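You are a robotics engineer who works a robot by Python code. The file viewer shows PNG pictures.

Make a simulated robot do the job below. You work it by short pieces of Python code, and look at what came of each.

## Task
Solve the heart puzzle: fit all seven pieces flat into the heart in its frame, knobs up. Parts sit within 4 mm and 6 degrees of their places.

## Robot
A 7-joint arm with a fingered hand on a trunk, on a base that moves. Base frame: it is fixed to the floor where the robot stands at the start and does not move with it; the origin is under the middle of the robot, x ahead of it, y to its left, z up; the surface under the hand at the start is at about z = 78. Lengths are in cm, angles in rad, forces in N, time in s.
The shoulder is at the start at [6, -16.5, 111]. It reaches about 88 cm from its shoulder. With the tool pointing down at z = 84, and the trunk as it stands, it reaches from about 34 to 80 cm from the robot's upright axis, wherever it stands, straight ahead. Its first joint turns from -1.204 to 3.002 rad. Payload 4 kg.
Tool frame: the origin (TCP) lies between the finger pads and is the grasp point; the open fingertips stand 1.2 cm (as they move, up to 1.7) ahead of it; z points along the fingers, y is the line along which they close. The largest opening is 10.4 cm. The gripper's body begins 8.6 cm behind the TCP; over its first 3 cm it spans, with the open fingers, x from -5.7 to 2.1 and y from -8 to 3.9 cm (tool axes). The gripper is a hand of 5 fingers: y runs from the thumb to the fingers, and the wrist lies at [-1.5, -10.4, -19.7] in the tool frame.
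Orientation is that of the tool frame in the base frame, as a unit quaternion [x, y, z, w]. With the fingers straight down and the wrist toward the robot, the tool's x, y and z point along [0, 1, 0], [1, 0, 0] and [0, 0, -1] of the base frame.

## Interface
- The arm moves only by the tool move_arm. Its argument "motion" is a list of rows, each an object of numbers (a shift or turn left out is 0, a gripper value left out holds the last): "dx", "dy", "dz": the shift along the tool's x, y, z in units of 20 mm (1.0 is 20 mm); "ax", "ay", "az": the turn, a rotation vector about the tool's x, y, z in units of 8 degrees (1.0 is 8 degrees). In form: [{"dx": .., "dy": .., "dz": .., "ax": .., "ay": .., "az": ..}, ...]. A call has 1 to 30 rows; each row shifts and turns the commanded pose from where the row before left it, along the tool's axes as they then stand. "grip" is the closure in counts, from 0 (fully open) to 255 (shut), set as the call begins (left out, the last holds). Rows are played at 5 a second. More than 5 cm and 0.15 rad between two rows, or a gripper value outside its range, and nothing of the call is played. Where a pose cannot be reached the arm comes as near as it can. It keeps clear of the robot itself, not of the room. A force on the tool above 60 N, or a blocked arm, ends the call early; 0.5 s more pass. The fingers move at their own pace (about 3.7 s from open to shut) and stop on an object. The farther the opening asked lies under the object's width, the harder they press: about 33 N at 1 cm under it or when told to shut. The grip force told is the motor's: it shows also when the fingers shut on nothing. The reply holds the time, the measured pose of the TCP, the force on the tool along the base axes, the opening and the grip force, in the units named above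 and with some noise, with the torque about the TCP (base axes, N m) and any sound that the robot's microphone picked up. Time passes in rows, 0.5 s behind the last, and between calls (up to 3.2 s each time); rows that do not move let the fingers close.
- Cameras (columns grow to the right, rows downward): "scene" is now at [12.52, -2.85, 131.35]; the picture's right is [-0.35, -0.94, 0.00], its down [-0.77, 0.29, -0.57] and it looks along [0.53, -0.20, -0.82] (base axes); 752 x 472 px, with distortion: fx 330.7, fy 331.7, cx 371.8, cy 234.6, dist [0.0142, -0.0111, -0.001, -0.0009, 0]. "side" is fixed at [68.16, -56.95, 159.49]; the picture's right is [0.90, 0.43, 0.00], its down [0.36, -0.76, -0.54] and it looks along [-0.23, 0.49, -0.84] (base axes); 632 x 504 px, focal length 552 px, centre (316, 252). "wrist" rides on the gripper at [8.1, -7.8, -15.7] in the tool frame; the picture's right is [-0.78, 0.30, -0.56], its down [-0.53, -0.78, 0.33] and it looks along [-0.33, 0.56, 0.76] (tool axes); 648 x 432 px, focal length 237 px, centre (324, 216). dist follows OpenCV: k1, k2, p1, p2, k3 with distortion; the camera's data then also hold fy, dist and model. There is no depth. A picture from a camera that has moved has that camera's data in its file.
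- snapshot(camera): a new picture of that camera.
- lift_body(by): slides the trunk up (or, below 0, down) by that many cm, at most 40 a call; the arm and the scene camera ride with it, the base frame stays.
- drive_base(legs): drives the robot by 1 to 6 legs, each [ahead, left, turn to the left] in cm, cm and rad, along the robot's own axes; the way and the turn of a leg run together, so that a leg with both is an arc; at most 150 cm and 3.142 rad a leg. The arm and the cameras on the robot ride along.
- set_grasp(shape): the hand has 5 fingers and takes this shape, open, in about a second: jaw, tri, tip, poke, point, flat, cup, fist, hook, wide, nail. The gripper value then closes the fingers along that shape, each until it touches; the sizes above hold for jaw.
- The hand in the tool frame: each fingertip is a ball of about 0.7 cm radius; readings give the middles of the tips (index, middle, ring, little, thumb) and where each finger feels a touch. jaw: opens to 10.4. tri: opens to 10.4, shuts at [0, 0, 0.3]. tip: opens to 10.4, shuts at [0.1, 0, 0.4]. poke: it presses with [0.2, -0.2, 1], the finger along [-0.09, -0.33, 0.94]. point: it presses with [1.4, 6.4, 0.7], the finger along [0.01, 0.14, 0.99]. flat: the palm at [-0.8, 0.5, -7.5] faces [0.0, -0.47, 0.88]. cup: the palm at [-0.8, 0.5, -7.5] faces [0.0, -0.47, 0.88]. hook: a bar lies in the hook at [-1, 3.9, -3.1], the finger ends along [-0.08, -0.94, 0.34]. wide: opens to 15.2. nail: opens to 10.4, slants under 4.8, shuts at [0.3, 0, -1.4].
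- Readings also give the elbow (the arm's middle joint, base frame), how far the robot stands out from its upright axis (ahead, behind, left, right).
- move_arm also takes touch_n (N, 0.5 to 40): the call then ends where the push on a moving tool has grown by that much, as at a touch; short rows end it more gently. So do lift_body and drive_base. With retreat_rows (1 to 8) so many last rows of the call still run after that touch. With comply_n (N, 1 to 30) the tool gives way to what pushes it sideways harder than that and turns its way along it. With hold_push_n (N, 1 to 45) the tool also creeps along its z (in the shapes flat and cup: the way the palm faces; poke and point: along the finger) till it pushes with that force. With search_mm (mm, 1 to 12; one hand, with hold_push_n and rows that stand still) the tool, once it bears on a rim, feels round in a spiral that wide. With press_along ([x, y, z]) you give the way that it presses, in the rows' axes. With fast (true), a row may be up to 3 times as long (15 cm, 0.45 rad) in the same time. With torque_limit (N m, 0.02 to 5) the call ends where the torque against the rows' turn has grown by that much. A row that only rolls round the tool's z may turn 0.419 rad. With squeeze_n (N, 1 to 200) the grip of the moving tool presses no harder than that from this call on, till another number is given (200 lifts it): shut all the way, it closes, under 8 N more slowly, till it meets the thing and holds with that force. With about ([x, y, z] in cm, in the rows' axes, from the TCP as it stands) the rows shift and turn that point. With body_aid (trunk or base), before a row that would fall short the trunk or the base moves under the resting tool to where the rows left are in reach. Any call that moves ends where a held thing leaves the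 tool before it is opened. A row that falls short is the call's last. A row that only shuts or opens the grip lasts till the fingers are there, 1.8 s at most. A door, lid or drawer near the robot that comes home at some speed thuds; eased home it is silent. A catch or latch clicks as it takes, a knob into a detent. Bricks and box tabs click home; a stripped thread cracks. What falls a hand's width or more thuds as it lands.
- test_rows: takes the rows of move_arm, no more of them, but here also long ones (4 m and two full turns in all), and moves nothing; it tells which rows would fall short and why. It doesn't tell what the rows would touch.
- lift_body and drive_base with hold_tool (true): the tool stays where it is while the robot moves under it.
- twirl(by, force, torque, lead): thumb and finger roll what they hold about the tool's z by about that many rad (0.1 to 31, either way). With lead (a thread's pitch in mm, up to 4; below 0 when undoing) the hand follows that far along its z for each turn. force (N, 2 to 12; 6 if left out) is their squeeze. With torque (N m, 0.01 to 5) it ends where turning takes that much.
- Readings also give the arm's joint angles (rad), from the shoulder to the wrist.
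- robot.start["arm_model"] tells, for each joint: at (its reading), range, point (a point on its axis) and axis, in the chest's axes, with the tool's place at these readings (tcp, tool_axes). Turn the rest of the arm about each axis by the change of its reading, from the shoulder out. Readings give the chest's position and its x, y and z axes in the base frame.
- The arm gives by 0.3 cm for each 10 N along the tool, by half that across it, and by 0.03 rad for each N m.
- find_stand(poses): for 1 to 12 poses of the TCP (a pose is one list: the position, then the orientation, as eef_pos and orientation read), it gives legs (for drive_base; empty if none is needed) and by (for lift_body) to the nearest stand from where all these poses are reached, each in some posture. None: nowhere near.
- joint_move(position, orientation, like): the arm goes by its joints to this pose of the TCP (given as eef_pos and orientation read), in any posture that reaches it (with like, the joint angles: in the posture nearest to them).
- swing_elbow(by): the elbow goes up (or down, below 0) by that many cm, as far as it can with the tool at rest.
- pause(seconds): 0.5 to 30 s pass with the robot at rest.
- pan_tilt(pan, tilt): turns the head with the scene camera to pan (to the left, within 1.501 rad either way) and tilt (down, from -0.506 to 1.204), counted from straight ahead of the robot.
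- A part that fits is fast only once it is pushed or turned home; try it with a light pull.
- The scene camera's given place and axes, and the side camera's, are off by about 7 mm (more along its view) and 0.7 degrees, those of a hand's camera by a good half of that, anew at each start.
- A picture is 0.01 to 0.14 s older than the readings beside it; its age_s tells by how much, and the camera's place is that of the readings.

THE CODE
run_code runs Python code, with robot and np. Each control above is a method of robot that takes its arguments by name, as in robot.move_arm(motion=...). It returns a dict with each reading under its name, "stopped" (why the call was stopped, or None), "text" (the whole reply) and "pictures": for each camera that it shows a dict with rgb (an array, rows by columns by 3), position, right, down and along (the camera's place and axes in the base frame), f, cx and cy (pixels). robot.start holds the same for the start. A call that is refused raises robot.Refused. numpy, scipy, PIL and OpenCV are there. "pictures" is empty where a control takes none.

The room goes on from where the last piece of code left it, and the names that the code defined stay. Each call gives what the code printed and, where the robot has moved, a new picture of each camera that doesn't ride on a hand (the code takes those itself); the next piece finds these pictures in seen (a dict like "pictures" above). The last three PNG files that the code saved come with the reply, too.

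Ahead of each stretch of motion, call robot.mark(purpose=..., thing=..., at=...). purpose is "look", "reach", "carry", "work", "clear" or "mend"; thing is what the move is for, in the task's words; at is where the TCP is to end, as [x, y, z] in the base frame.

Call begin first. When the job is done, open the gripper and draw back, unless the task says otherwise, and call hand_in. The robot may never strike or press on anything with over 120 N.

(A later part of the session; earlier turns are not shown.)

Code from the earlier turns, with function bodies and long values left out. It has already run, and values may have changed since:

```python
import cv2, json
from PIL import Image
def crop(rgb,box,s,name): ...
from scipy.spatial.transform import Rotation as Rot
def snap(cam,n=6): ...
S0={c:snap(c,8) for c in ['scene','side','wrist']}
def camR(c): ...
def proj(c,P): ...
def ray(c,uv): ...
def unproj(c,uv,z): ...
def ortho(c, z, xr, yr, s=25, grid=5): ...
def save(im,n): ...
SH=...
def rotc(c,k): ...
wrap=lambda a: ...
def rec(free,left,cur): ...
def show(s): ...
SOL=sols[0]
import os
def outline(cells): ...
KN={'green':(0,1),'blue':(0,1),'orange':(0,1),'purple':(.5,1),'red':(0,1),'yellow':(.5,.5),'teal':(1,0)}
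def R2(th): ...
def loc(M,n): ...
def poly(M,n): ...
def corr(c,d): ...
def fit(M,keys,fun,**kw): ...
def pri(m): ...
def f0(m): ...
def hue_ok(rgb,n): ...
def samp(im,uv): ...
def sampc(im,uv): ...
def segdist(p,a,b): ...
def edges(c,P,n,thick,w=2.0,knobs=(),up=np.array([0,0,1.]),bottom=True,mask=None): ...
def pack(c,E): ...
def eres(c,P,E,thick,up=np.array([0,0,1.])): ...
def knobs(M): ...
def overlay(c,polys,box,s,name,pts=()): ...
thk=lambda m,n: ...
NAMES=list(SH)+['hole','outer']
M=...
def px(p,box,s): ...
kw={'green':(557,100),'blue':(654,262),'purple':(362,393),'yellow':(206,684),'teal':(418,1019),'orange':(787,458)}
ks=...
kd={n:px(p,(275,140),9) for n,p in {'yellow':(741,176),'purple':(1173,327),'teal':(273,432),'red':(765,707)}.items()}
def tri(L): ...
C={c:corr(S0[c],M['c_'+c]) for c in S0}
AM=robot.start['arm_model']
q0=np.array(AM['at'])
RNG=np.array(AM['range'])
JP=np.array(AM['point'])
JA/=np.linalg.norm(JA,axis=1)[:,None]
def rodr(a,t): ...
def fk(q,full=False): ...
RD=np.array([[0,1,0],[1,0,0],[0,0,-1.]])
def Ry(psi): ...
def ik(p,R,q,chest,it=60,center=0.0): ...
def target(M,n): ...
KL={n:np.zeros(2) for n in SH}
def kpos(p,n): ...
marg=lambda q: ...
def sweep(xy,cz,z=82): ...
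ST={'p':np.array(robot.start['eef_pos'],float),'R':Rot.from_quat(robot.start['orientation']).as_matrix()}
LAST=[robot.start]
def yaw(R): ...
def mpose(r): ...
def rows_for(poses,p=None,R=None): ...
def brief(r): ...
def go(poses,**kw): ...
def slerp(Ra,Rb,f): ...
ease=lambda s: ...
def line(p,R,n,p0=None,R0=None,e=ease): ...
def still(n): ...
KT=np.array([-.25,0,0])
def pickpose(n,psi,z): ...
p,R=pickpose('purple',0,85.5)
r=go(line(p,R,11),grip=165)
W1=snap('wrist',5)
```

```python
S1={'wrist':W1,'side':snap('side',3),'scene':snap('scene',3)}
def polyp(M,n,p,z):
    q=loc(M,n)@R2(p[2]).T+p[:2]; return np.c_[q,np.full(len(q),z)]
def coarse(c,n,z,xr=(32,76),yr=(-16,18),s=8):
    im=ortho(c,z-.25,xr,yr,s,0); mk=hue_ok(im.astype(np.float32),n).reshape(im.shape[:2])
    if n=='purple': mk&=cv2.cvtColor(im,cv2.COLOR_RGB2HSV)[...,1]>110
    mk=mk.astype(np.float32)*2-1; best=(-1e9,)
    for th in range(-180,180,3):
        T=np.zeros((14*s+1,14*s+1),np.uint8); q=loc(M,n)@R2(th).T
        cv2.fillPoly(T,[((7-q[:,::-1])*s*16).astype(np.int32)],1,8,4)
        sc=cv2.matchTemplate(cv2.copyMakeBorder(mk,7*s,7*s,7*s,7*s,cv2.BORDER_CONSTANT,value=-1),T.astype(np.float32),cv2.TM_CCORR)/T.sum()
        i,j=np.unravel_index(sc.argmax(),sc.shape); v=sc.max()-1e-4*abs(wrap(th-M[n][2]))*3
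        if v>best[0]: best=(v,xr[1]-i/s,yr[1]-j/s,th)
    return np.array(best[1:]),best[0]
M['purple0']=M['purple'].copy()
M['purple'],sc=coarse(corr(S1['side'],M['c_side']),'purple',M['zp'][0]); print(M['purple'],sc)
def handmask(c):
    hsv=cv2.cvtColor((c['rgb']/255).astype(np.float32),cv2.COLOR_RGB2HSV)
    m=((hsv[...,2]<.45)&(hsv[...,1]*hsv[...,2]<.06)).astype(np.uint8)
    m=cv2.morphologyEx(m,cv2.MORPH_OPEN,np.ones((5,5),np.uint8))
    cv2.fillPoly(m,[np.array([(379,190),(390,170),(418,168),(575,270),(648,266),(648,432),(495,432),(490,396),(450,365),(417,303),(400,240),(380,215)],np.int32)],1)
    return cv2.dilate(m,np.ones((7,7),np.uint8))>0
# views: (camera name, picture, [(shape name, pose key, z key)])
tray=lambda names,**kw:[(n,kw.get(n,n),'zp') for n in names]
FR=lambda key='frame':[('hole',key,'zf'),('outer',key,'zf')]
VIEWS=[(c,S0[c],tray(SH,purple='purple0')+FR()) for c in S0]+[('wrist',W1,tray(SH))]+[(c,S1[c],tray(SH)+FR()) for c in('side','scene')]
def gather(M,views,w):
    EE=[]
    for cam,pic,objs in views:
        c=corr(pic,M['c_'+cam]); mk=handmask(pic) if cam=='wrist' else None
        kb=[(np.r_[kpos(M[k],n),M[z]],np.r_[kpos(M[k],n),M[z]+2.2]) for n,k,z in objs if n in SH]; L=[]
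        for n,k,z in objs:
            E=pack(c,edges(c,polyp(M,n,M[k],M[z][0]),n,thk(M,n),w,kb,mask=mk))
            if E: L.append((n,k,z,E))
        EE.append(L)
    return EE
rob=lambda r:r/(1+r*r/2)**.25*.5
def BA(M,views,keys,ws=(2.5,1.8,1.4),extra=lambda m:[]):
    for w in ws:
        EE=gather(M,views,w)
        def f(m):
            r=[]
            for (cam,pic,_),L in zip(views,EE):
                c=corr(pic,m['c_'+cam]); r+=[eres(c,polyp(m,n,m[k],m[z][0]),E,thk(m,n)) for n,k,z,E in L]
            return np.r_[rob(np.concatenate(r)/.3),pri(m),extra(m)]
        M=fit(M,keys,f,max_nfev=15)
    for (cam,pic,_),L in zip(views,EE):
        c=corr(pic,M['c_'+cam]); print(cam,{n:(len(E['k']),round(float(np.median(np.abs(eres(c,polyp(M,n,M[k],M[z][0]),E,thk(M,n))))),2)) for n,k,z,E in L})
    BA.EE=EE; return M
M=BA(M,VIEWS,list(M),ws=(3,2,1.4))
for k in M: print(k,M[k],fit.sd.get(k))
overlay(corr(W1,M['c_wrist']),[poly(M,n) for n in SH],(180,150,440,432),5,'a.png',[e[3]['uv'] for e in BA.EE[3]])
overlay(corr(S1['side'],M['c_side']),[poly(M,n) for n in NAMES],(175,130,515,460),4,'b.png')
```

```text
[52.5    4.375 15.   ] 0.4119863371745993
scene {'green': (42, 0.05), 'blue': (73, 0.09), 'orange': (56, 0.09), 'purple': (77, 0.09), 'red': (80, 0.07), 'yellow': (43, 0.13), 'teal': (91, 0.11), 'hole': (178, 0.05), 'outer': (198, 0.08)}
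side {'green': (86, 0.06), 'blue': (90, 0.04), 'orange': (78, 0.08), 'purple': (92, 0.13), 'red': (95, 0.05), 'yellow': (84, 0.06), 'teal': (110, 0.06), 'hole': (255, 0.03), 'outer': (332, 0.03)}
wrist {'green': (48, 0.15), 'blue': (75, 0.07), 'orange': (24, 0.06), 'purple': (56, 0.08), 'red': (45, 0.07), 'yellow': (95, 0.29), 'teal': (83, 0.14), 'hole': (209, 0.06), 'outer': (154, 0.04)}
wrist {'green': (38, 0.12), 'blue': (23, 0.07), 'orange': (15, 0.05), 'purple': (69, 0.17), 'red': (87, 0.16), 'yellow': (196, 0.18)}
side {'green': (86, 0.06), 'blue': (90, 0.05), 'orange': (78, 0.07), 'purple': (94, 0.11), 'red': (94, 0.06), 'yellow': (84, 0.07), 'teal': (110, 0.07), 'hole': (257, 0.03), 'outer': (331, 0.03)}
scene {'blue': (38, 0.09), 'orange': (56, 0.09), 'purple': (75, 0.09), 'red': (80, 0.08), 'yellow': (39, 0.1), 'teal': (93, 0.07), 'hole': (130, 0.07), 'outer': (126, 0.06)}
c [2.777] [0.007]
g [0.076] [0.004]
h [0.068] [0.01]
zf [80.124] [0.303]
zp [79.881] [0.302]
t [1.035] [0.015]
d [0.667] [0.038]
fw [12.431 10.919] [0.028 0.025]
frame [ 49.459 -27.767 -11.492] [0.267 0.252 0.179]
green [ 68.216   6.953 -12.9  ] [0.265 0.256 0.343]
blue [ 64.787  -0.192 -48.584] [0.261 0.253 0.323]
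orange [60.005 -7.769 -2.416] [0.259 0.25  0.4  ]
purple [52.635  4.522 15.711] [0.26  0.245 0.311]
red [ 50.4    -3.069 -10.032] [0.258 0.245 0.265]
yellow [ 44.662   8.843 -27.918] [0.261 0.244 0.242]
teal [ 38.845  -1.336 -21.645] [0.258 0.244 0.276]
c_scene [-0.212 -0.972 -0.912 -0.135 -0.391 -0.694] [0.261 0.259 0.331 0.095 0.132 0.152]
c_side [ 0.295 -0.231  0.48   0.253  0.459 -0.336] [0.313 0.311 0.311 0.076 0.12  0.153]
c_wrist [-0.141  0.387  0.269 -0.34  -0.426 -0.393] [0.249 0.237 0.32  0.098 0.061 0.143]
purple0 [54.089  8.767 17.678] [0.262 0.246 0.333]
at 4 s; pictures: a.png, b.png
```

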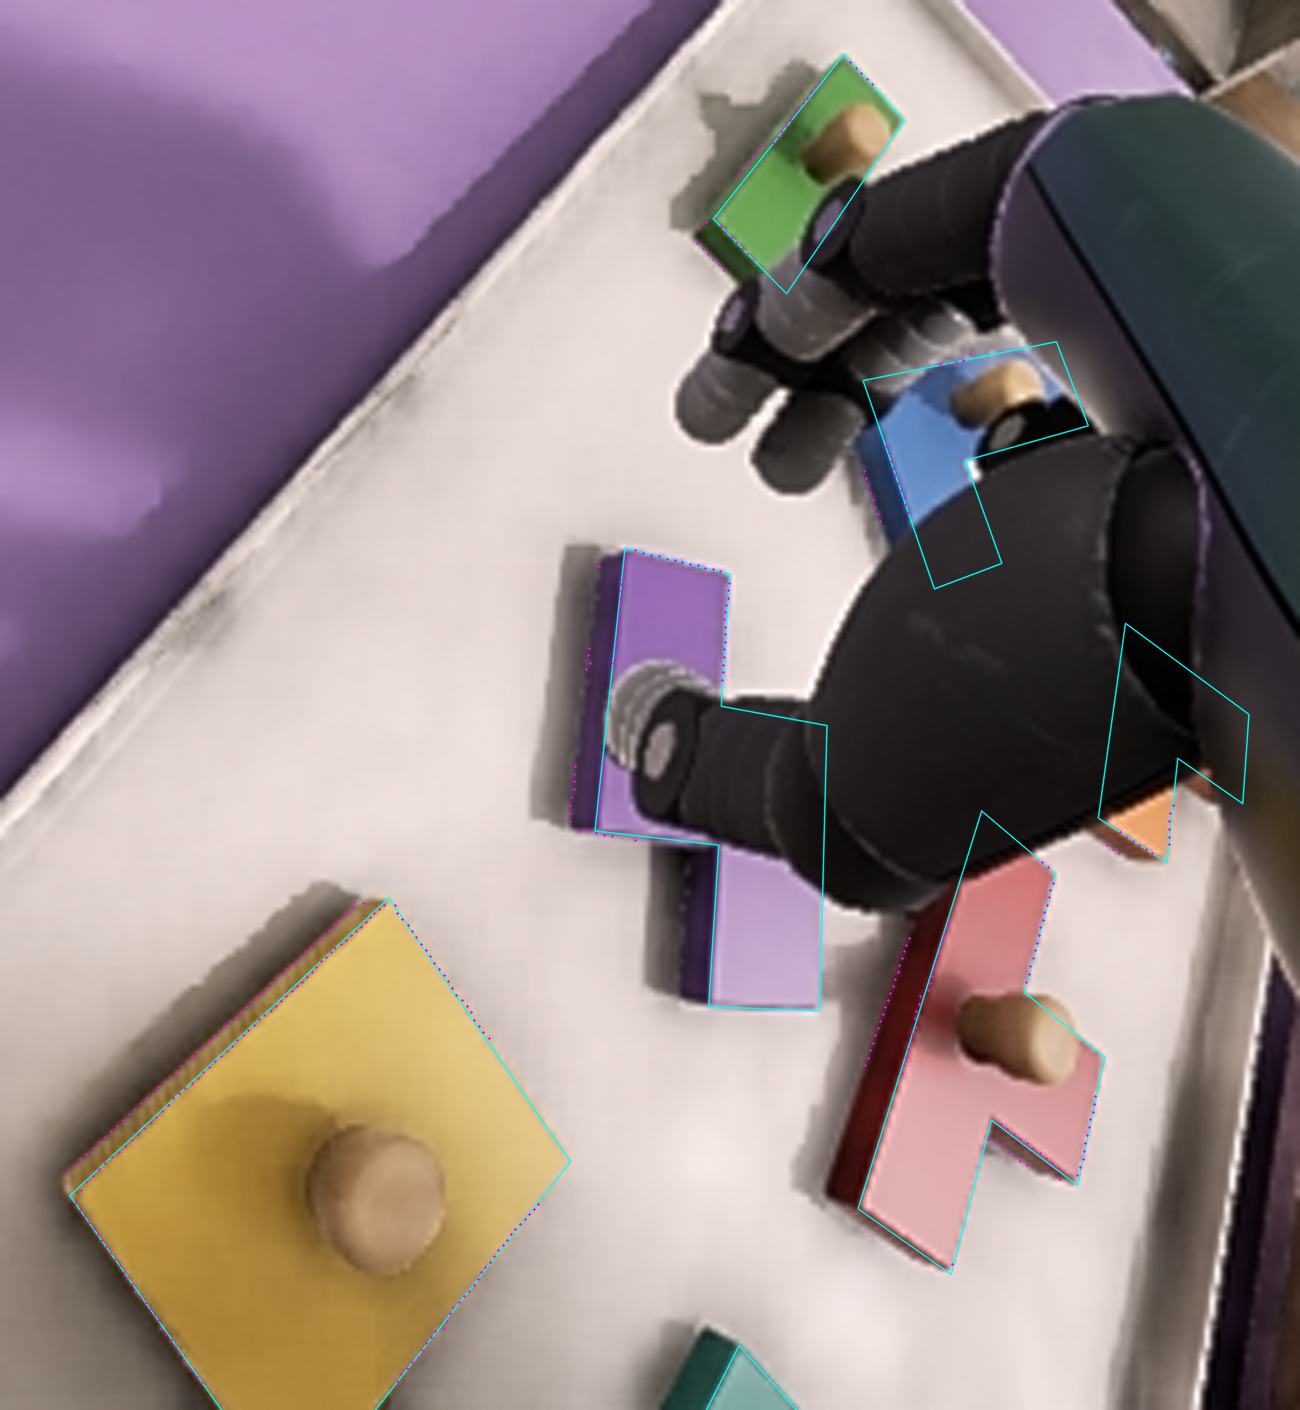

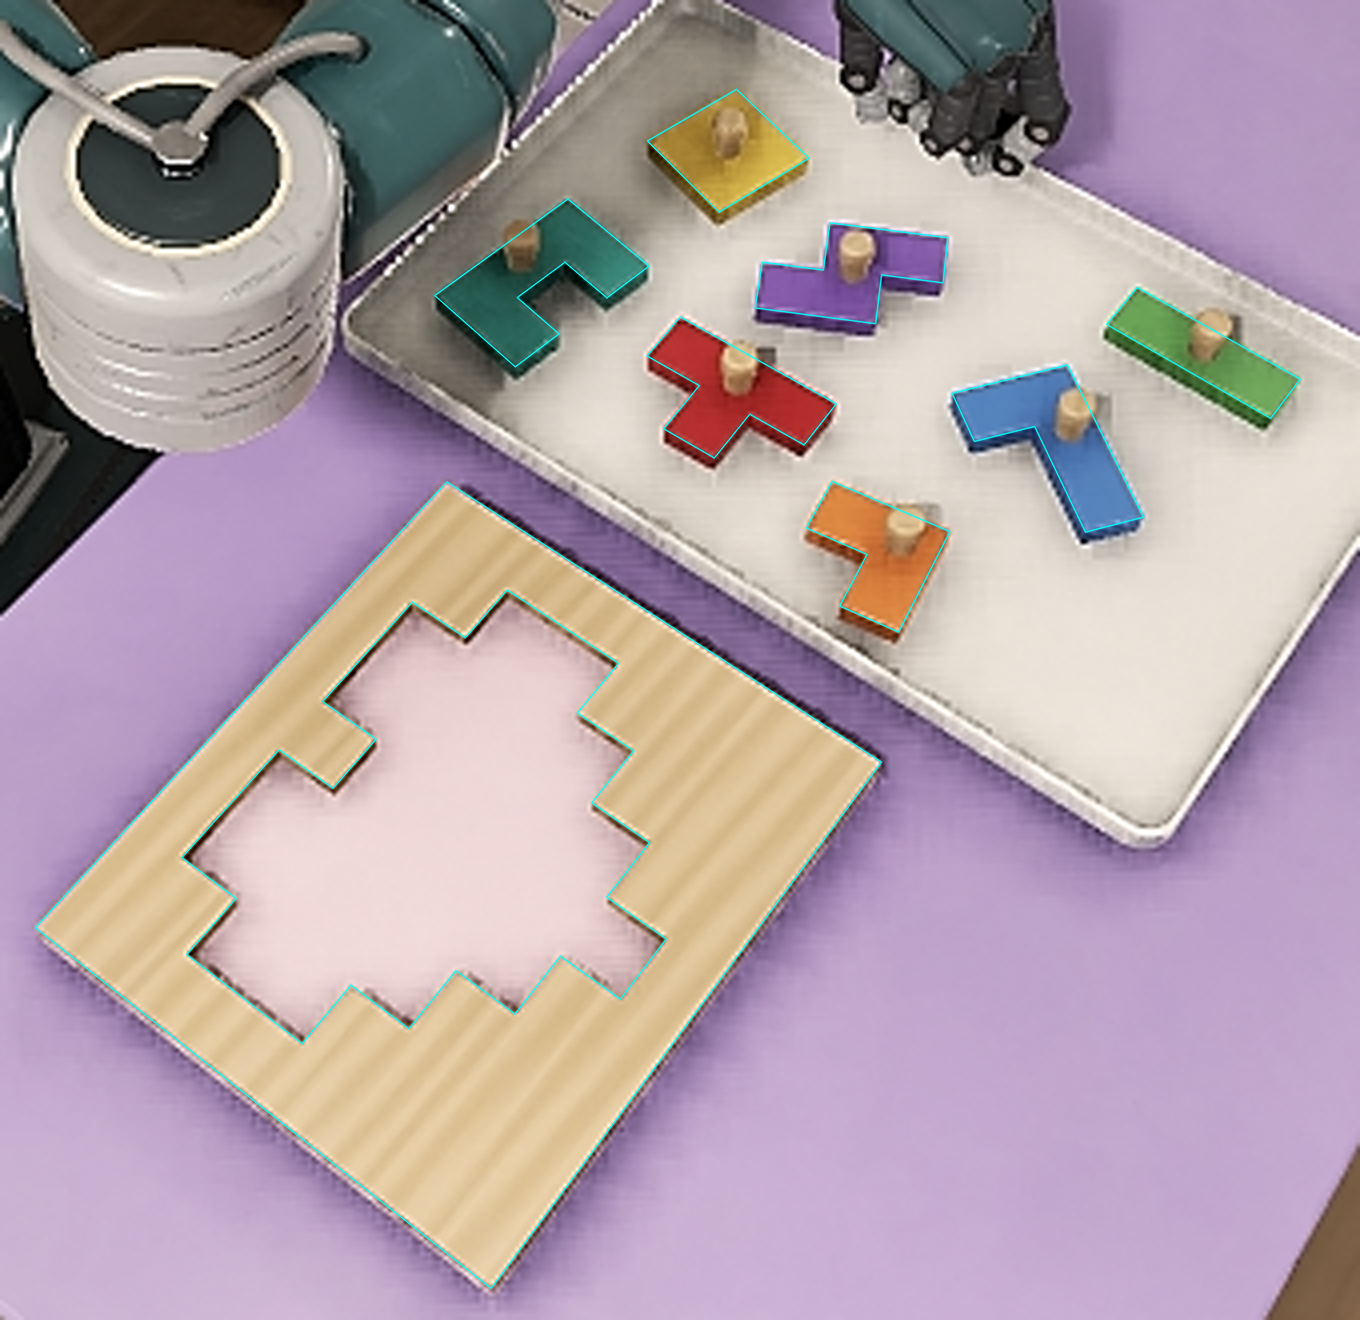

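```python
def fixpp(c):
    if 'dist' not in c and not c.get('fixed'): c['cx']-=.5; c['cy']-=.5; c['fixed']=True
    return c
for v in VIEWS: fixpp(v[1])
_snap=snap
def snap(cam,n=4): return fixpp(_snap(cam,n))
# nominal mount from readings
MO=[]
def addmount(r,w):
    p,R=mpose(r); MO.append((R.T@(w['position']-p),camR(w)@R))
addmount(robot.start,S0['wrist']); addmount(LAST[-1],W1)
print(MO, LAST[-1]['orientation'])
def mount():
    u,s,vt=np.linalg.svd(np.mean([m[1] for m in MO],0)); return np.mean([m[0] for m in MO],0),u@vt
def toolpose(w):
    t,Rc=mount(); R=camR(w).T@Rc; return w['position']-R@t,R
def toolcam(m):
    t,Rc=mount(); c=dict(W1); c['position']=t; c['right'],c['down'],c['along']=Rc; return corr(c,m['c_wrist'])
def ball(c,p,r):
    d=p-c['position']; d/=np.linalg.norm(d); a=np.cross(d,[1,0,0]); a/=np.linalg.norm(a); b=np.cross(d,a); t=np.linspace(0,2*np.pi,30)[:,None]
    return p+r*(a*np.cos(t)+b*np.sin(t))
tips=np.array(LAST[-1]['fingertips'])
c=toolcam(M); overlay(c,[ball(c,t,.7) for t in tips[[0,1,4]]],(290,200,380,320),10,'a.png')
c0=toolcam({'c_wrist':np.zeros(6)}); overlay(c0,[ball(c0,t,.7) for t in tips[[0,1,4]]],(290,200,380,320),10,'b.png')
p,R=toolpose(W1); c=corr(S1['scene'],M['c_scene']); overlay(c,[ball(c,p+R@t,.7) for t in tips[[0,1,4]]],(195,200,265,260),10,'c1.png')
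c=corr(S1['side'],M['c_side']); overlay(c,[ball(c,p+R@t,.7) for t in tips[[0,1,4]]],(378,125,448,185),10,'c2.png')
def hcat(names,out): 
    I=[np.array(Image.open(n)) for n in names]; h=max(i.shape[0] for i in I)
    save(np.hstack([np.pad(i,((0,h-i.shape[0]),(0,0),(0,0))) for i in I]),out)
    for n in names: os.remove(n)
hcat(['c1.png','c2.png'],'c.png')
```

```text
[(array([  8.102,  -7.762, -15.708]), array([[-0.776,  0.296, -0.557],
       [-0.535, -0.777,  0.332],
       [-0.334,  0.555,  0.761]])), (array([  8.052,  -7.712, -15.788]), array([[-0.776,  0.297, -0.556],
       [-0.535, -0.777,  0.332],
       [-0.334,  0.555,  0.762]]))] [0.707, 0.707, 0.0, -0.001]
at 4 s; pictures: a.png, b.png, c.png
```

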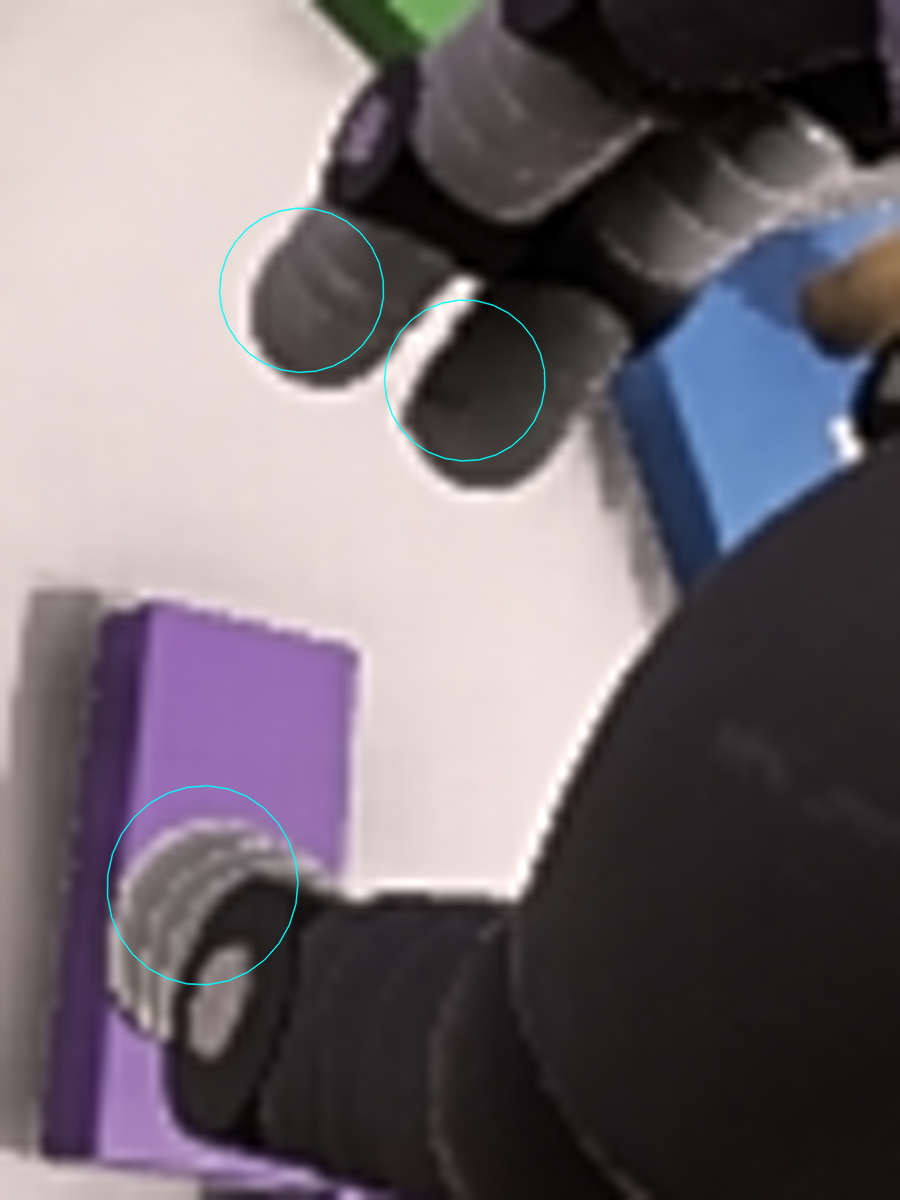

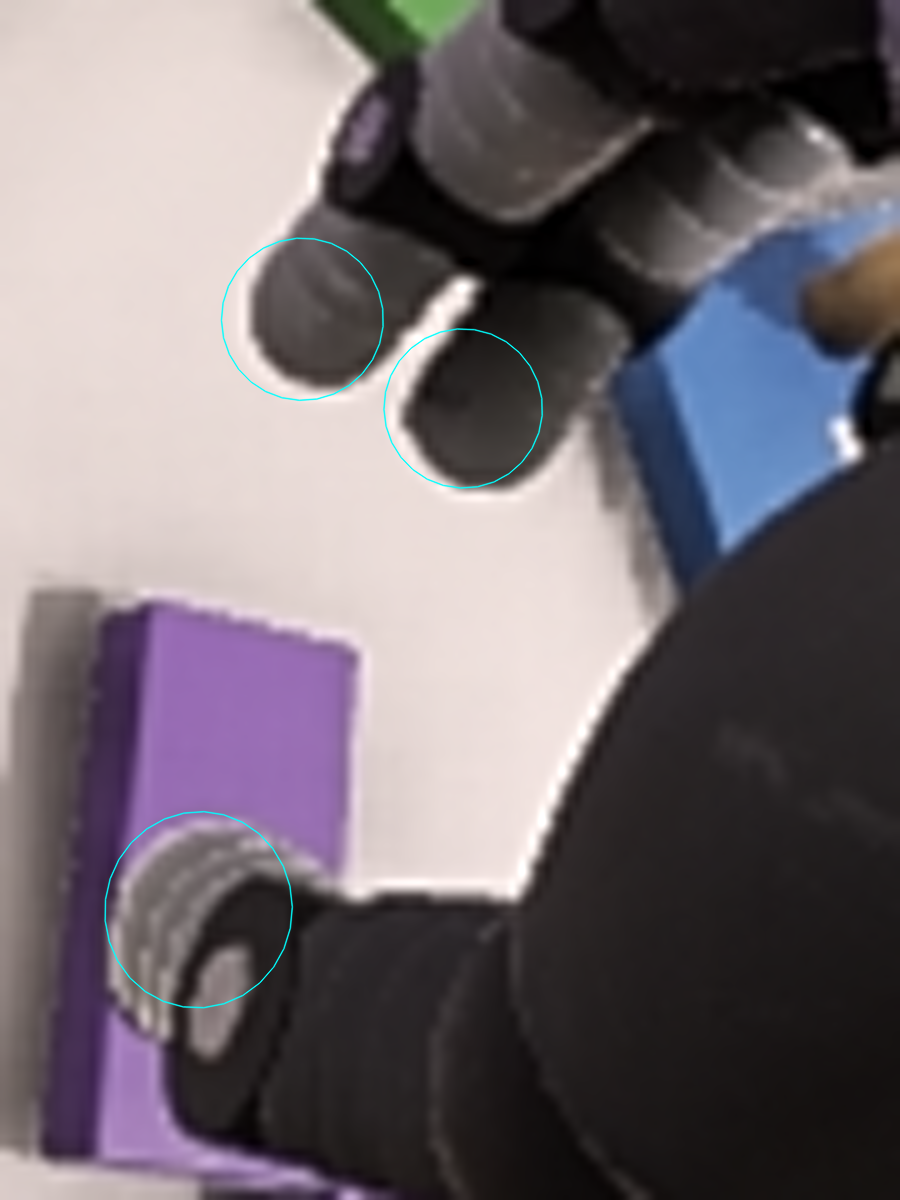

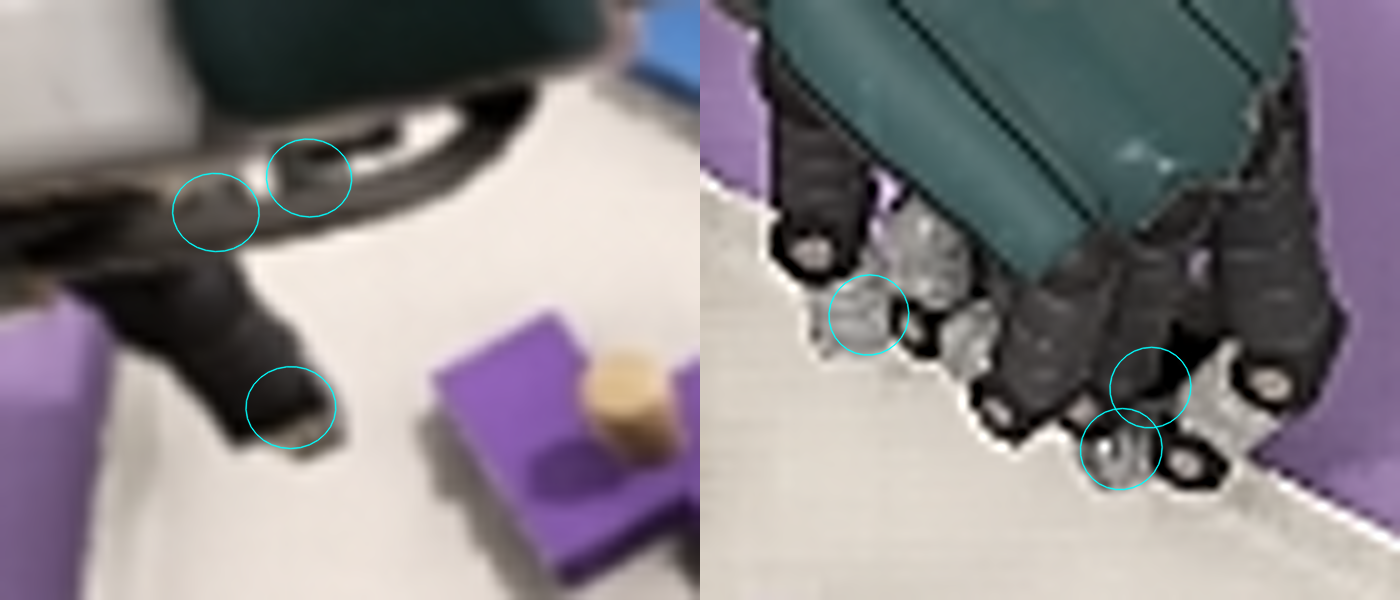

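```python
TIPOBS=[(tips[0],px((328,310),(290,200),10),.8),(tips[1],px((484,412),(290,200),10),.8),(tips[4],px((212,928),(290,200),10),1.5)]
def tipres(m):
    c=toolcam(m); return np.concatenate([(proj(c,t)-uv)/s for t,uv,s in TIPOBS])
M=BA(M,VIEWS,list(M),ws=(2,1.4),extra=tipres)
for k in M: print(k,M[k],fit.sd.get(k))
print(tipres(M))
p,R=toolpose(W1); print(p,yaw(R))
cw=corr(W1,M['c_wrist']); cs=corr(S1['side'],M['c_side'])
# joint discs: index seen by wrist camera (outer face), middle seen by side camera
ct=toolcam(M)
for nm,uv in [('DIP',px((365,125),(290,200),10)),('PIP',px((832,215),(180,150),5)),('thumbIP',px((218,1000),(290,200),10))]:
    d=ray(ct,uv)[0]; x=1.5 if nm!='thumbIP' else .8
    print(nm,ct['position']+d*(x-ct['position'][0])/d[0])
for nm,uv in [('DIP',px((1187-700,465),(378,125),10)),('PIP',px((1270-700,383),(378,125),10)),('thumbIP',px((813-700,252),(378,125),10))]:
    d=R.T@ray(cs,uv)[0]; o=R.T@(cs['position']-p); x=-1.65 if nm!='thumbIP' else -.8
    print(nm,o+d*(x-o[0])/d[0])
print('yellow knob top',tri([(cw,px((388,1203),(180,150),5)),(cs,kd['yellow']),(corr(S0['scene'],M['c_scene']),px(ks['yellow'],(200,165),8))]))
print('red knob top',tri([(cw,px((1052,1046),(180,150),5)),(cs,kd['red']),(corr(S0['scene'],M['c_scene']),px(ks['red'],(200,165),8))]),kpos(M['red'],'red'))
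```

```text
scene {'green': (42, 0.07), 'blue': (73, 0.09), 'orange': (56, 0.09), 'purple': (77, 0.08), 'red': (82, 0.08), 'yellow': (45, 0.12), 'teal': (91, 0.12), 'hole': (177, 0.05), 'outer': (199, 0.08)}
side {'green': (86, 0.07), 'blue': (90, 0.05), 'orange': (78, 0.08), 'purple': (92, 0.13), 'red': (95, 0.06), 'yellow': (85, 0.07), 'teal': (125, 0.07), 'hole': (252, 0.03), 'outer': (333, 0.02)}
wrist {'green': (48, 0.13), 'blue': (75, 0.06), 'orange': (25, 0.07), 'purple': (56, 0.11), 'red': (45, 0.08), 'yellow': (95, 0.28), 'teal': (83, 0.09), 'hole': (210, 0.07), 'outer': (154, 0.04)}
wrist {'green': (35, 0.09), 'blue': (22, 0.1), 'orange': (15, 0.04), 'purple': (69, 0.14), 'red': (86, 0.17), 'yellow': (196, 0.17)}
side {'green': (86, 0.07), 'blue': (90, 0.05), 'orange': (78, 0.08), 'purple': (94, 0.11), 'red': (94, 0.06), 'yellow': (85, 0.07), 'teal': (125, 0.07), 'hole': (257, 0.03), 'outer': (333, 0.02)}
scene {'blue': (38, 0.08), 'orange': (56, 0.09), 'purple': (75, 0.08), 'red': (80, 0.08), 'yellow': (40, 0.12), 'teal': (93, 0.07), 'hole': (130, 0.07), 'outer': (126, 0.06)}
c [2.777] [0.007]
g [0.075] [0.005]
h [0.065] [0.01]
zf [79.964] [0.211]
zp [79.728] [0.21]
t [1.033] [0.015]
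d [0.671] [0.038]
fw [12.429 10.917] [0.028 0.025]
frame [ 49.714 -27.65  -11.382] [0.159 0.142 0.175]
green [ 68.413   7.104 -12.82 ] [0.134 0.127 0.342]
blue [ 64.989  -0.053 -48.517] [0.131 0.126 0.32 ]
orange [60.222 -7.635 -2.34 ] [0.134 0.128 0.398]
purple [52.834  4.649 15.786] [0.127 0.115 0.309]
red [50.612 -2.949 -9.947] [0.129 0.12  0.263]
yellow [ 44.848   8.965 -27.809] [0.127 0.114 0.239]
teal [ 39.051  -1.235 -21.545] [0.129 0.123 0.271]
c_scene [-0.337 -1.073 -0.71  -0.099 -0.337 -0.61 ] [0.163 0.135 0.27  0.094 0.13  0.149]
c_side [ 0.597 -0.082  0.623  0.16   0.541 -0.243] [0.24  0.265 0.208 0.075 0.118 0.149]
c_wrist [-0.277  0.213  0.417 -0.469 -0.314 -0.333] [0.047 0.061 0.258 0.096 0.06  0.14 ]
purple0 [54.276  8.898 17.796] [0.129 0.115 0.329]
[-0.783  0.775  0.188 -0.659  0.788 -0.59 ]
[54.098  9.35  85.634] 0.0030454182007169173
DIP [ 1.5    3.529 -0.648]
PIP [ 1.5    4.455 -2.916]
thumbIP [ 0.8   -3.664 -1.64 ]
DIP [-1.65   3.902 -0.746]
PIP [-1.65   4.923 -3.335]
thumbIP [-0.8   -3.414 -1.831]
yellow knob top [44.844  8.933 81.783]
red knob top [50.525 -3.268 81.89 ] [50.548 -3.313]
at 4 s; pictures: none, as the robot has not moved
```

```python
KT=np.array([-.08,0,0])
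def bez(ctrl,s):
    P=np.array(ctrl,float)
    while len(P)>1: P=P[:-1]*(1-s)+P[1:]*s
    return P[0]
def curve(ctrl,R,n):
    return [(bez([ST['p']]+list(ctrl),ease(i/n)),slerp(ST['R'],R,min(1,ease(i/n)*1.4))) for i in range(1,n+1)]
Z=np.array([0,0,1.])
p,R=pickpose('purple',0,81.1)
path=curve([p+4.4*Z,p+3.6*Z,p+2.5*Z,p],R,9); print(np.array([q[0] for q in path]))
robot.mark(purpose='reach',thing='purple piece',at=p.tolist())
r=go(path); W2=snap('wrist'); addmount(r,W2); print(r['fingertips'],toolpose(W2)[0])
overlay(corr(W2,M['c_wrist']),[poly(M,n) for n in SH],(200,150,440,400),5,'a.png')
```

```text
[[53.888  8.719 85.494]
 [53.541  7.404 85.427]
 [53.199  6.11  85.205]
 [52.974  5.259 84.762]
 [52.87   4.867 84.08 ]
 [52.839  4.749 83.197]
 [52.834  4.73  82.237]
 [52.834  4.729 81.433]
 [52.834  4.729 81.1  ]]
t 6.3 stop None pos [52.94  4.73 81.13] err [0.106 0.001 0.03 ] yaw 0.00 rerr [ 0.081  0.081 -0.   ] F [0.4, 0.1, -1.2] w 3.83 gf 0.1
[[0.76, 2.45, 0.47], [-0.93, 2.49, 0.31], [-2.48, -0.69, -5.51], [-3.6, -0.81, -6.2], [-0.01, -2.58, 0.18]] [52.895  4.716 81.218]
at 6 s; pictures: scene, side, a.png
```

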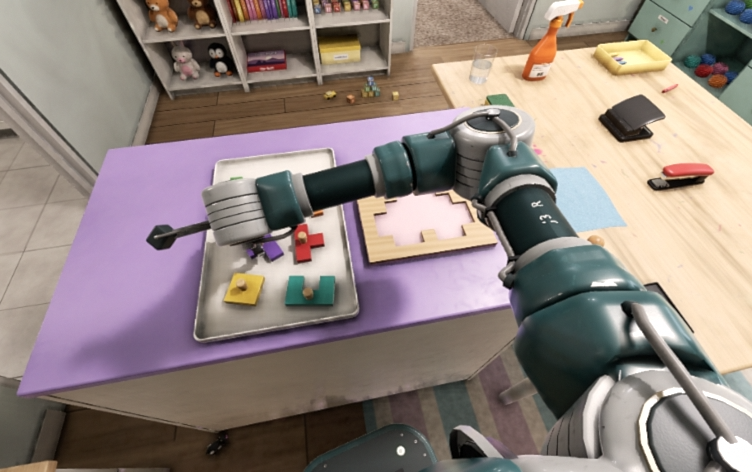

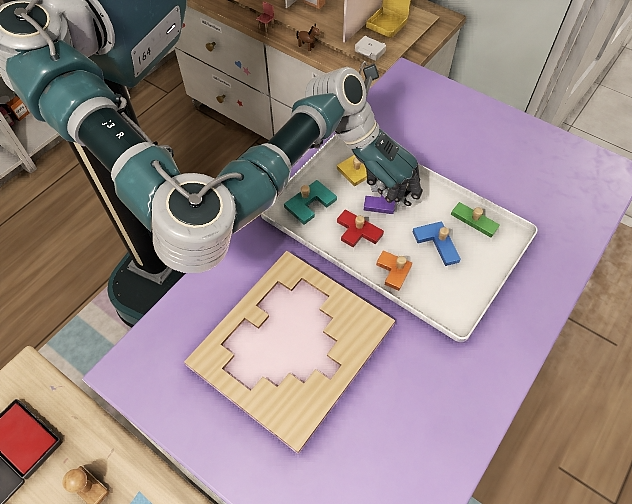

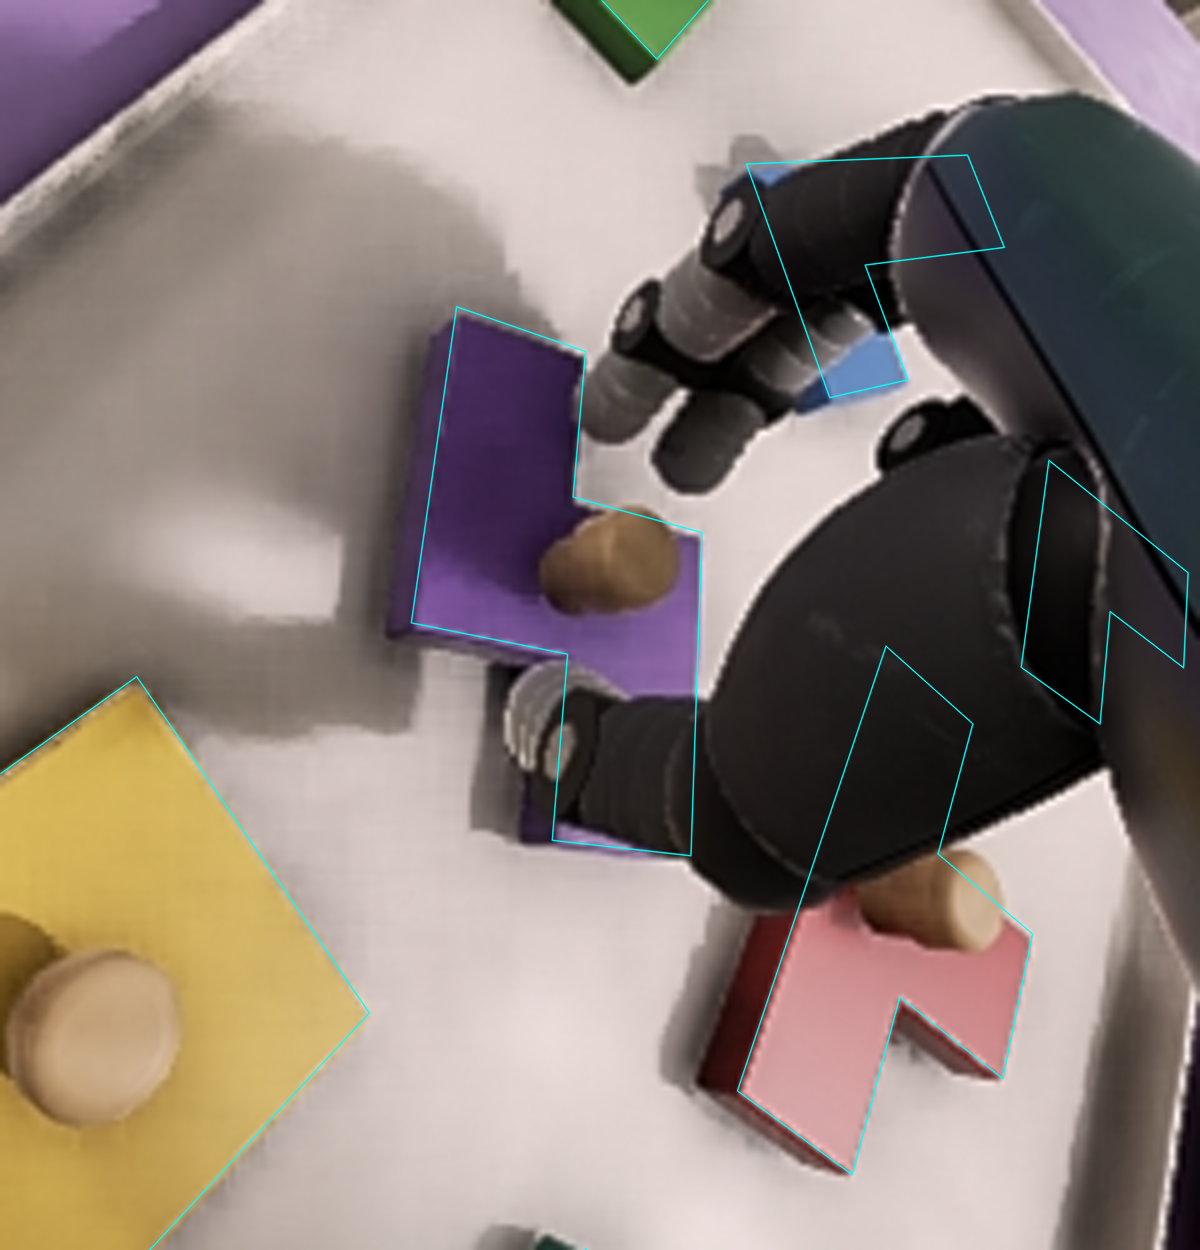

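```python
r=go(still(1),grip=255,squeeze_n=10); print(r['text'])
W3=snap('wrist'); addmount(r,W3); print(toolpose(W3)[0])
overlay(corr(W3,M['c_wrist']),[poly(M,n) for n in SH],(200,150,440,400),5,'a.png')
```

```text
t 8.6 stop None pos [52.92  4.72 81.13] err [ 0.086 -0.009  0.03 ] yaw 0.00 rerr [ 0.081  0.081 -0.   ] F [0.8, 0.5, -0.5] w 0.7 gf 9.7
time_s: 8.6
eef_pos: [52.92, 4.72, 81.13]
orientation: [0.707, 0.707, 0.0, -0.001]
ft_force: [0.8, 0.5, -0.5]
mean force: [-0.13, -0.02, 0.27]
wrist_torque: [0.0, 0.01, 0.0]
gripper_width: 0.7
grasp_force: 9.7
shape: tri
fingertips: [[0.87, 0.52, 0.45], [-0.85, 1.01, 0.44], [-2.51, -0.71, -6.09], [-3.63, -0.72, -6.71], [-0.06, -1.46, 0.23]]
touch: [[0.31, 0.2, 0.42], [-0.61, 0.6, 0.35], -, -, [-0.08, -0.9, 0.31]]
joint angles: [1.356, 0.408, -1.635, 1.871, -2.452, 1.449, -1.595]
elbow: [37.1, -28.16, 104.3]
joints allow a turn about the tool's z of: [5.061, -1.047]
trunk travel left (down, up): [-60.5, 30.5]
robot x, y, heading: [0.29, -0.08, -0.002]
stands out: [57.9, 24.0, 24.0, 34.3]
chest position: [0.36, -0.03, 111.17]
chest axes: [[1.0, 0.0, -0.0028], [0.0, 1.0, 0.0015], [0.0028, -0.0015, 1.0]]
head pan, tilt: [-0.361, 0.965]
[52.886  4.715 81.189]
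at 9 s; pictures: scene, side, a.png
```

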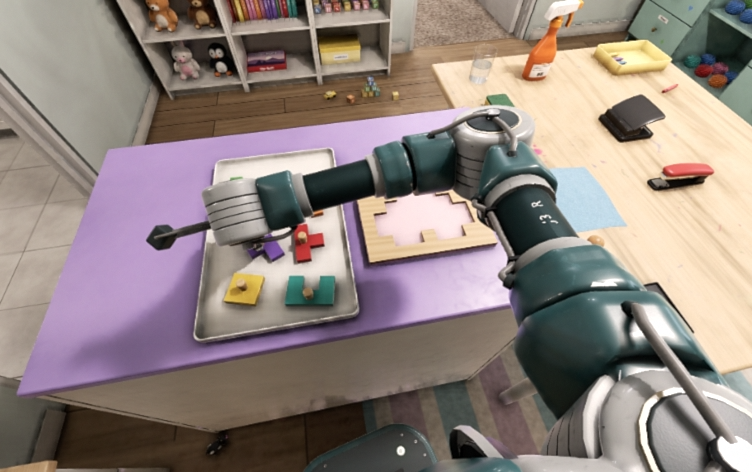

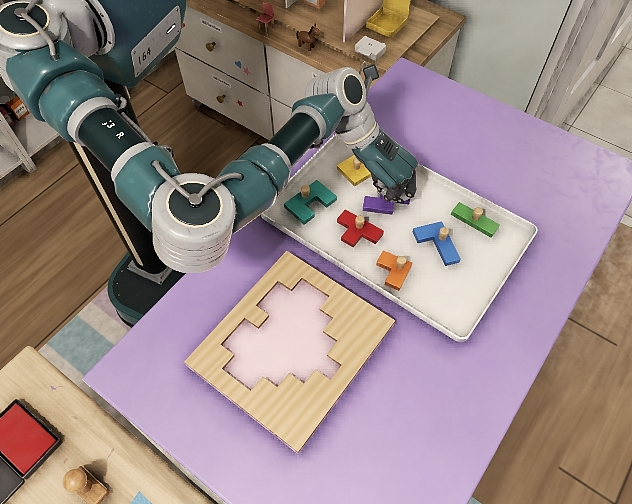

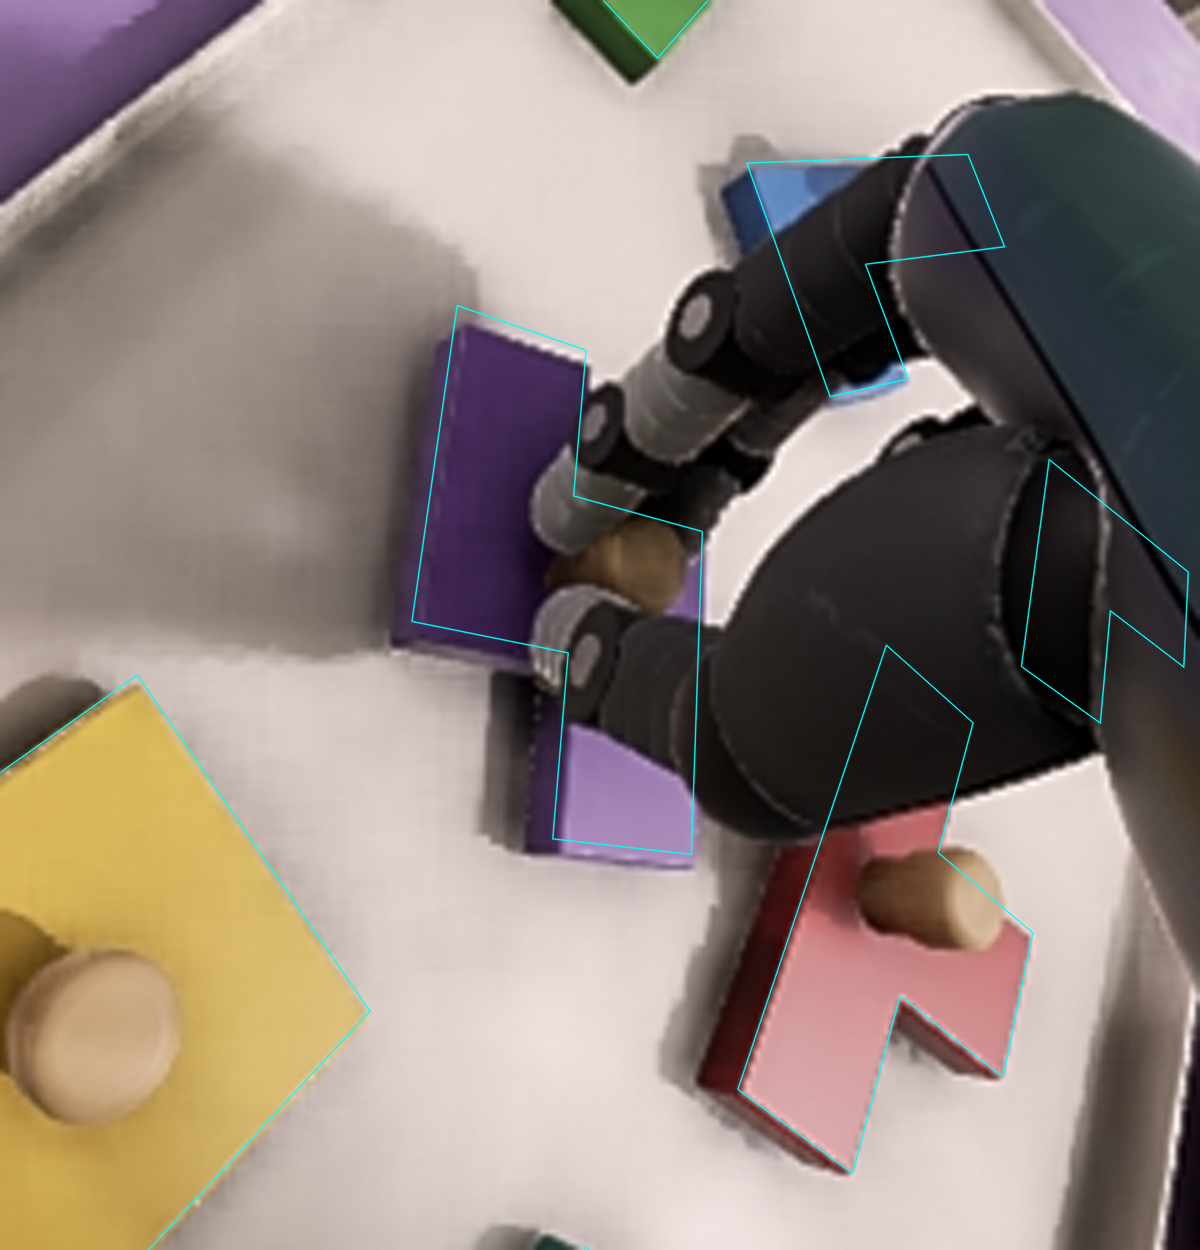

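```python
M['purple2']=M['purple']+[-.1,0,0]; M['purple3']=M['purple']+[-.25,-.2,0]
VIEWS+=[('wrist',W2,tray(SH,purple='purple2')),('wrist',W3,tray(['purple'],purple='purple3'))]
M=BA(M,VIEWS,list(M),ws=(2.5,1.4),extra=tipres)
for k in M: print(k,M[k],fit.sd.get(k))
def pose3(p,z):
    R=np.eye(3); R[:2,:2]=R2(p[2]); return np.r_[p[:2],z],R
def inhand(w,pp,Rp):
    p,R=toolpose(w); return R.T@(pp-p),R.T@Rp
HELD=inhand(W3,*pose3(M['purple3'],M['zp'][0])); print(HELD)
def placepose(n,held,dz=0,off=(0,0)):
    t=target(M,n); t[:2]+=R2(M['frame'][2])@np.array(off)
    pp,Rp=pose3(t,M['zf'][0]-M['d'][0]+1.0+dz); R=Rp@held[1].T; return pp-R@held[0],R
p,R=placepose('purple',HELD,1.5); print(p,yaw(R))
def arc(p,R,n,zt=88.,turn=None,r0=.08,r1=.88,k=.13):
    a=ST['p']; Ra=ST['R']; turn=wrap(yaw(R)-yaw(Ra)) if turn is None else turn
    Rz=lambda t:Rot.from_euler('z',t,degrees=True).as_matrix(); Rb=Rz(-turn)@R; out=[]
    cl=lambda s,lo,hi:np.clip((s-lo)/(hi-lo),0,1)
    def trap(s,a=.25): return s*s/(2*a*(1-a)) if s<a else (1-(1-s)**2/(2*a*(1-a)) if s>1-a else (s-a/2)/(1-a))
    for i in range(1,n+1):
        h=ease(cl(i,2,n-2.5)); up=ease(cl(i,0,5)); dn=ease(cl(i,n-5.5,n)); f=trap(cl(i,2,n-2.5))
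        q=a+(p-a)*h; q[2]=a[2]+(zt-a[2])*up+(p[2]-zt)*dn
        out.append((q,Rz(turn*f)@slerp(Ra,Rb,f)))
    return out
path=arc(p,R,16); print(np.array([np.r_[q[0],yaw(q[1])] for q in path]))
print(robot.test_rows(motion=rows_for(path))['text'])
```

```text
scene {'green': (43, 0.09), 'blue': (73, 0.11), 'orange': (56, 0.1), 'purple': (78, 0.09), 'red': (80, 0.08), 'yellow': (46, 0.15), 'teal': (91, 0.11), 'hole': (176, 0.05), 'outer': (199, 0.08)}
side {'green': (87, 0.07), 'blue': (90, 0.05), 'orange': (78, 0.08), 'purple': (92, 0.14), 'red': (95, 0.05), 'yellow': (85, 0.12), 'teal': (125, 0.06), 'hole': (252, 0.03), 'outer': (330, 0.03)}
wrist {'green': (48, 0.19), 'blue': (75, 0.07), 'orange': (39, 0.06), 'purple': (56, 0.08), 'red': (45, 0.07), 'yellow': (95, 0.37), 'teal': (73, 0.16), 'hole': (208, 0.06), 'outer': (153, 0.05)}
wrist {'green': (37, 0.26), 'blue': (22, 0.08), 'orange': (15, 0.15), 'purple': (69, 0.15), 'red': (85, 0.12), 'yellow': (196, 0.2)}
side {'green': (87, 0.07), 'blue': (90, 0.05), 'orange': (78, 0.08), 'purple': (95, 0.13), 'red': (94, 0.06), 'yellow': (85, 0.11), 'teal': (125, 0.07), 'hole': (255, 0.03), 'outer': (330, 0.03)}
scene {'blue': (38, 0.09), 'orange': (56, 0.1), 'purple': (75, 0.11), 'red': (80, 0.09), 'yellow': (37, 0.14), 'teal': (93, 0.1), 'hole': (130, 0.07), 'outer': (126, 0.05)}
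wrist {'green': (75, 0.1), 'blue': (13, 0.07), 'purple': (84, 0.12), 'red': (88, 0.18), 'yellow': (253, 0.09), 'teal': (11, 0.31)}
wrist {'purple': (79, 0.09)}
c [2.795] [0.005]
g [0.077] [0.004]
h [0.065] [0.01]
zf [79.792] [0.206]
zp [79.563] [0.205]
t [1.053] [0.012]
d [0.671] [0.038]
fw [12.51  10.991] [0.02  0.018]
frame [ 49.609 -27.921 -11.603] [0.134 0.124 0.087]
green [ 68.533   6.953 -13.028] [0.131 0.115 0.224]
blue [ 65.072  -0.214 -48.753] [0.129 0.116 0.264]
orange [60.254 -7.828 -2.581] [0.129 0.118 0.362]
purple [52.866  4.579 15.619] [0.127 0.114 0.26 ]
red [ 50.592  -3.069 -10.231] [0.127 0.115 0.187]
yellow [ 44.841   8.964 -27.971] [0.126 0.114 0.103]
teal [ 38.97   -1.295 -21.847] [0.127 0.117 0.224]
c_scene [-0.328 -0.922 -0.972 -0.138 -0.506 -0.776] [0.139 0.119 0.258 0.092 0.1   0.073]
c_side [ 0.405  0.187  0.126  0.106  0.501 -0.452] [0.168 0.258 0.149 0.072 0.084 0.072]
c_wrist [-0.365  0.137  0.435 -0.299 -0.478 -0.428] [0.045 0.054 0.255 0.037 0.04  0.068]
purple0 [54.32   8.833 17.574] [0.128 0.114 0.293]
purple2 [52.82   4.575 15.55 ] [0.128 0.114 0.421]
purple3 [52.692  4.356 15.003] [0.127 0.114 0.28 ]
(array([-0.361, -0.193,  1.626]), array([[-0.966,  0.26 ,  0.001],
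       [ 0.26 ,  0.966, -0.   ],
       [-0.001, -0.   , -1.   ]]))
[ 47.242 -19.999  83.247] -26.663723196017045
[[ 52.834   4.729  81.818   0.   ]
 [ 52.834   4.729  83.529   0.   ]
 [ 52.714   4.2    85.571  -0.538]
 [ 52.385   2.745  87.282  -2.151]
 [ 51.891   0.558  88.     -4.83 ]
 [ 51.275  -2.165  88.     -7.922]
 [ 50.582  -5.23   88.    -11.013]
 [ 49.856  -8.441  88.    -14.105]
 [ 49.14  -11.604  88.    -17.196]
 [ 48.481 -14.522  88.    -20.288]
 [ 47.92  -17.002  87.889 -23.303]
 [ 47.503 -18.847  87.132 -25.454]
 [ 47.273 -19.863  85.947 -26.529]
 [ 47.242 -19.999  84.676 -26.664]
 [ 47.242 -19.999  83.662 -26.664]
 [ 47.242 -19.999  83.247 -26.664]]
every row is in reach
fingertips at the last pose, as now bent (base frame): [[48.0, -19.4, 82.9], [47.7, -21.1, 82.9], [45.4, -21.9, 89.4], [44.9, -22.9, 90.0], [45.9, -19.3, 83.0]]
at 9 s; pictures: scene, side
```

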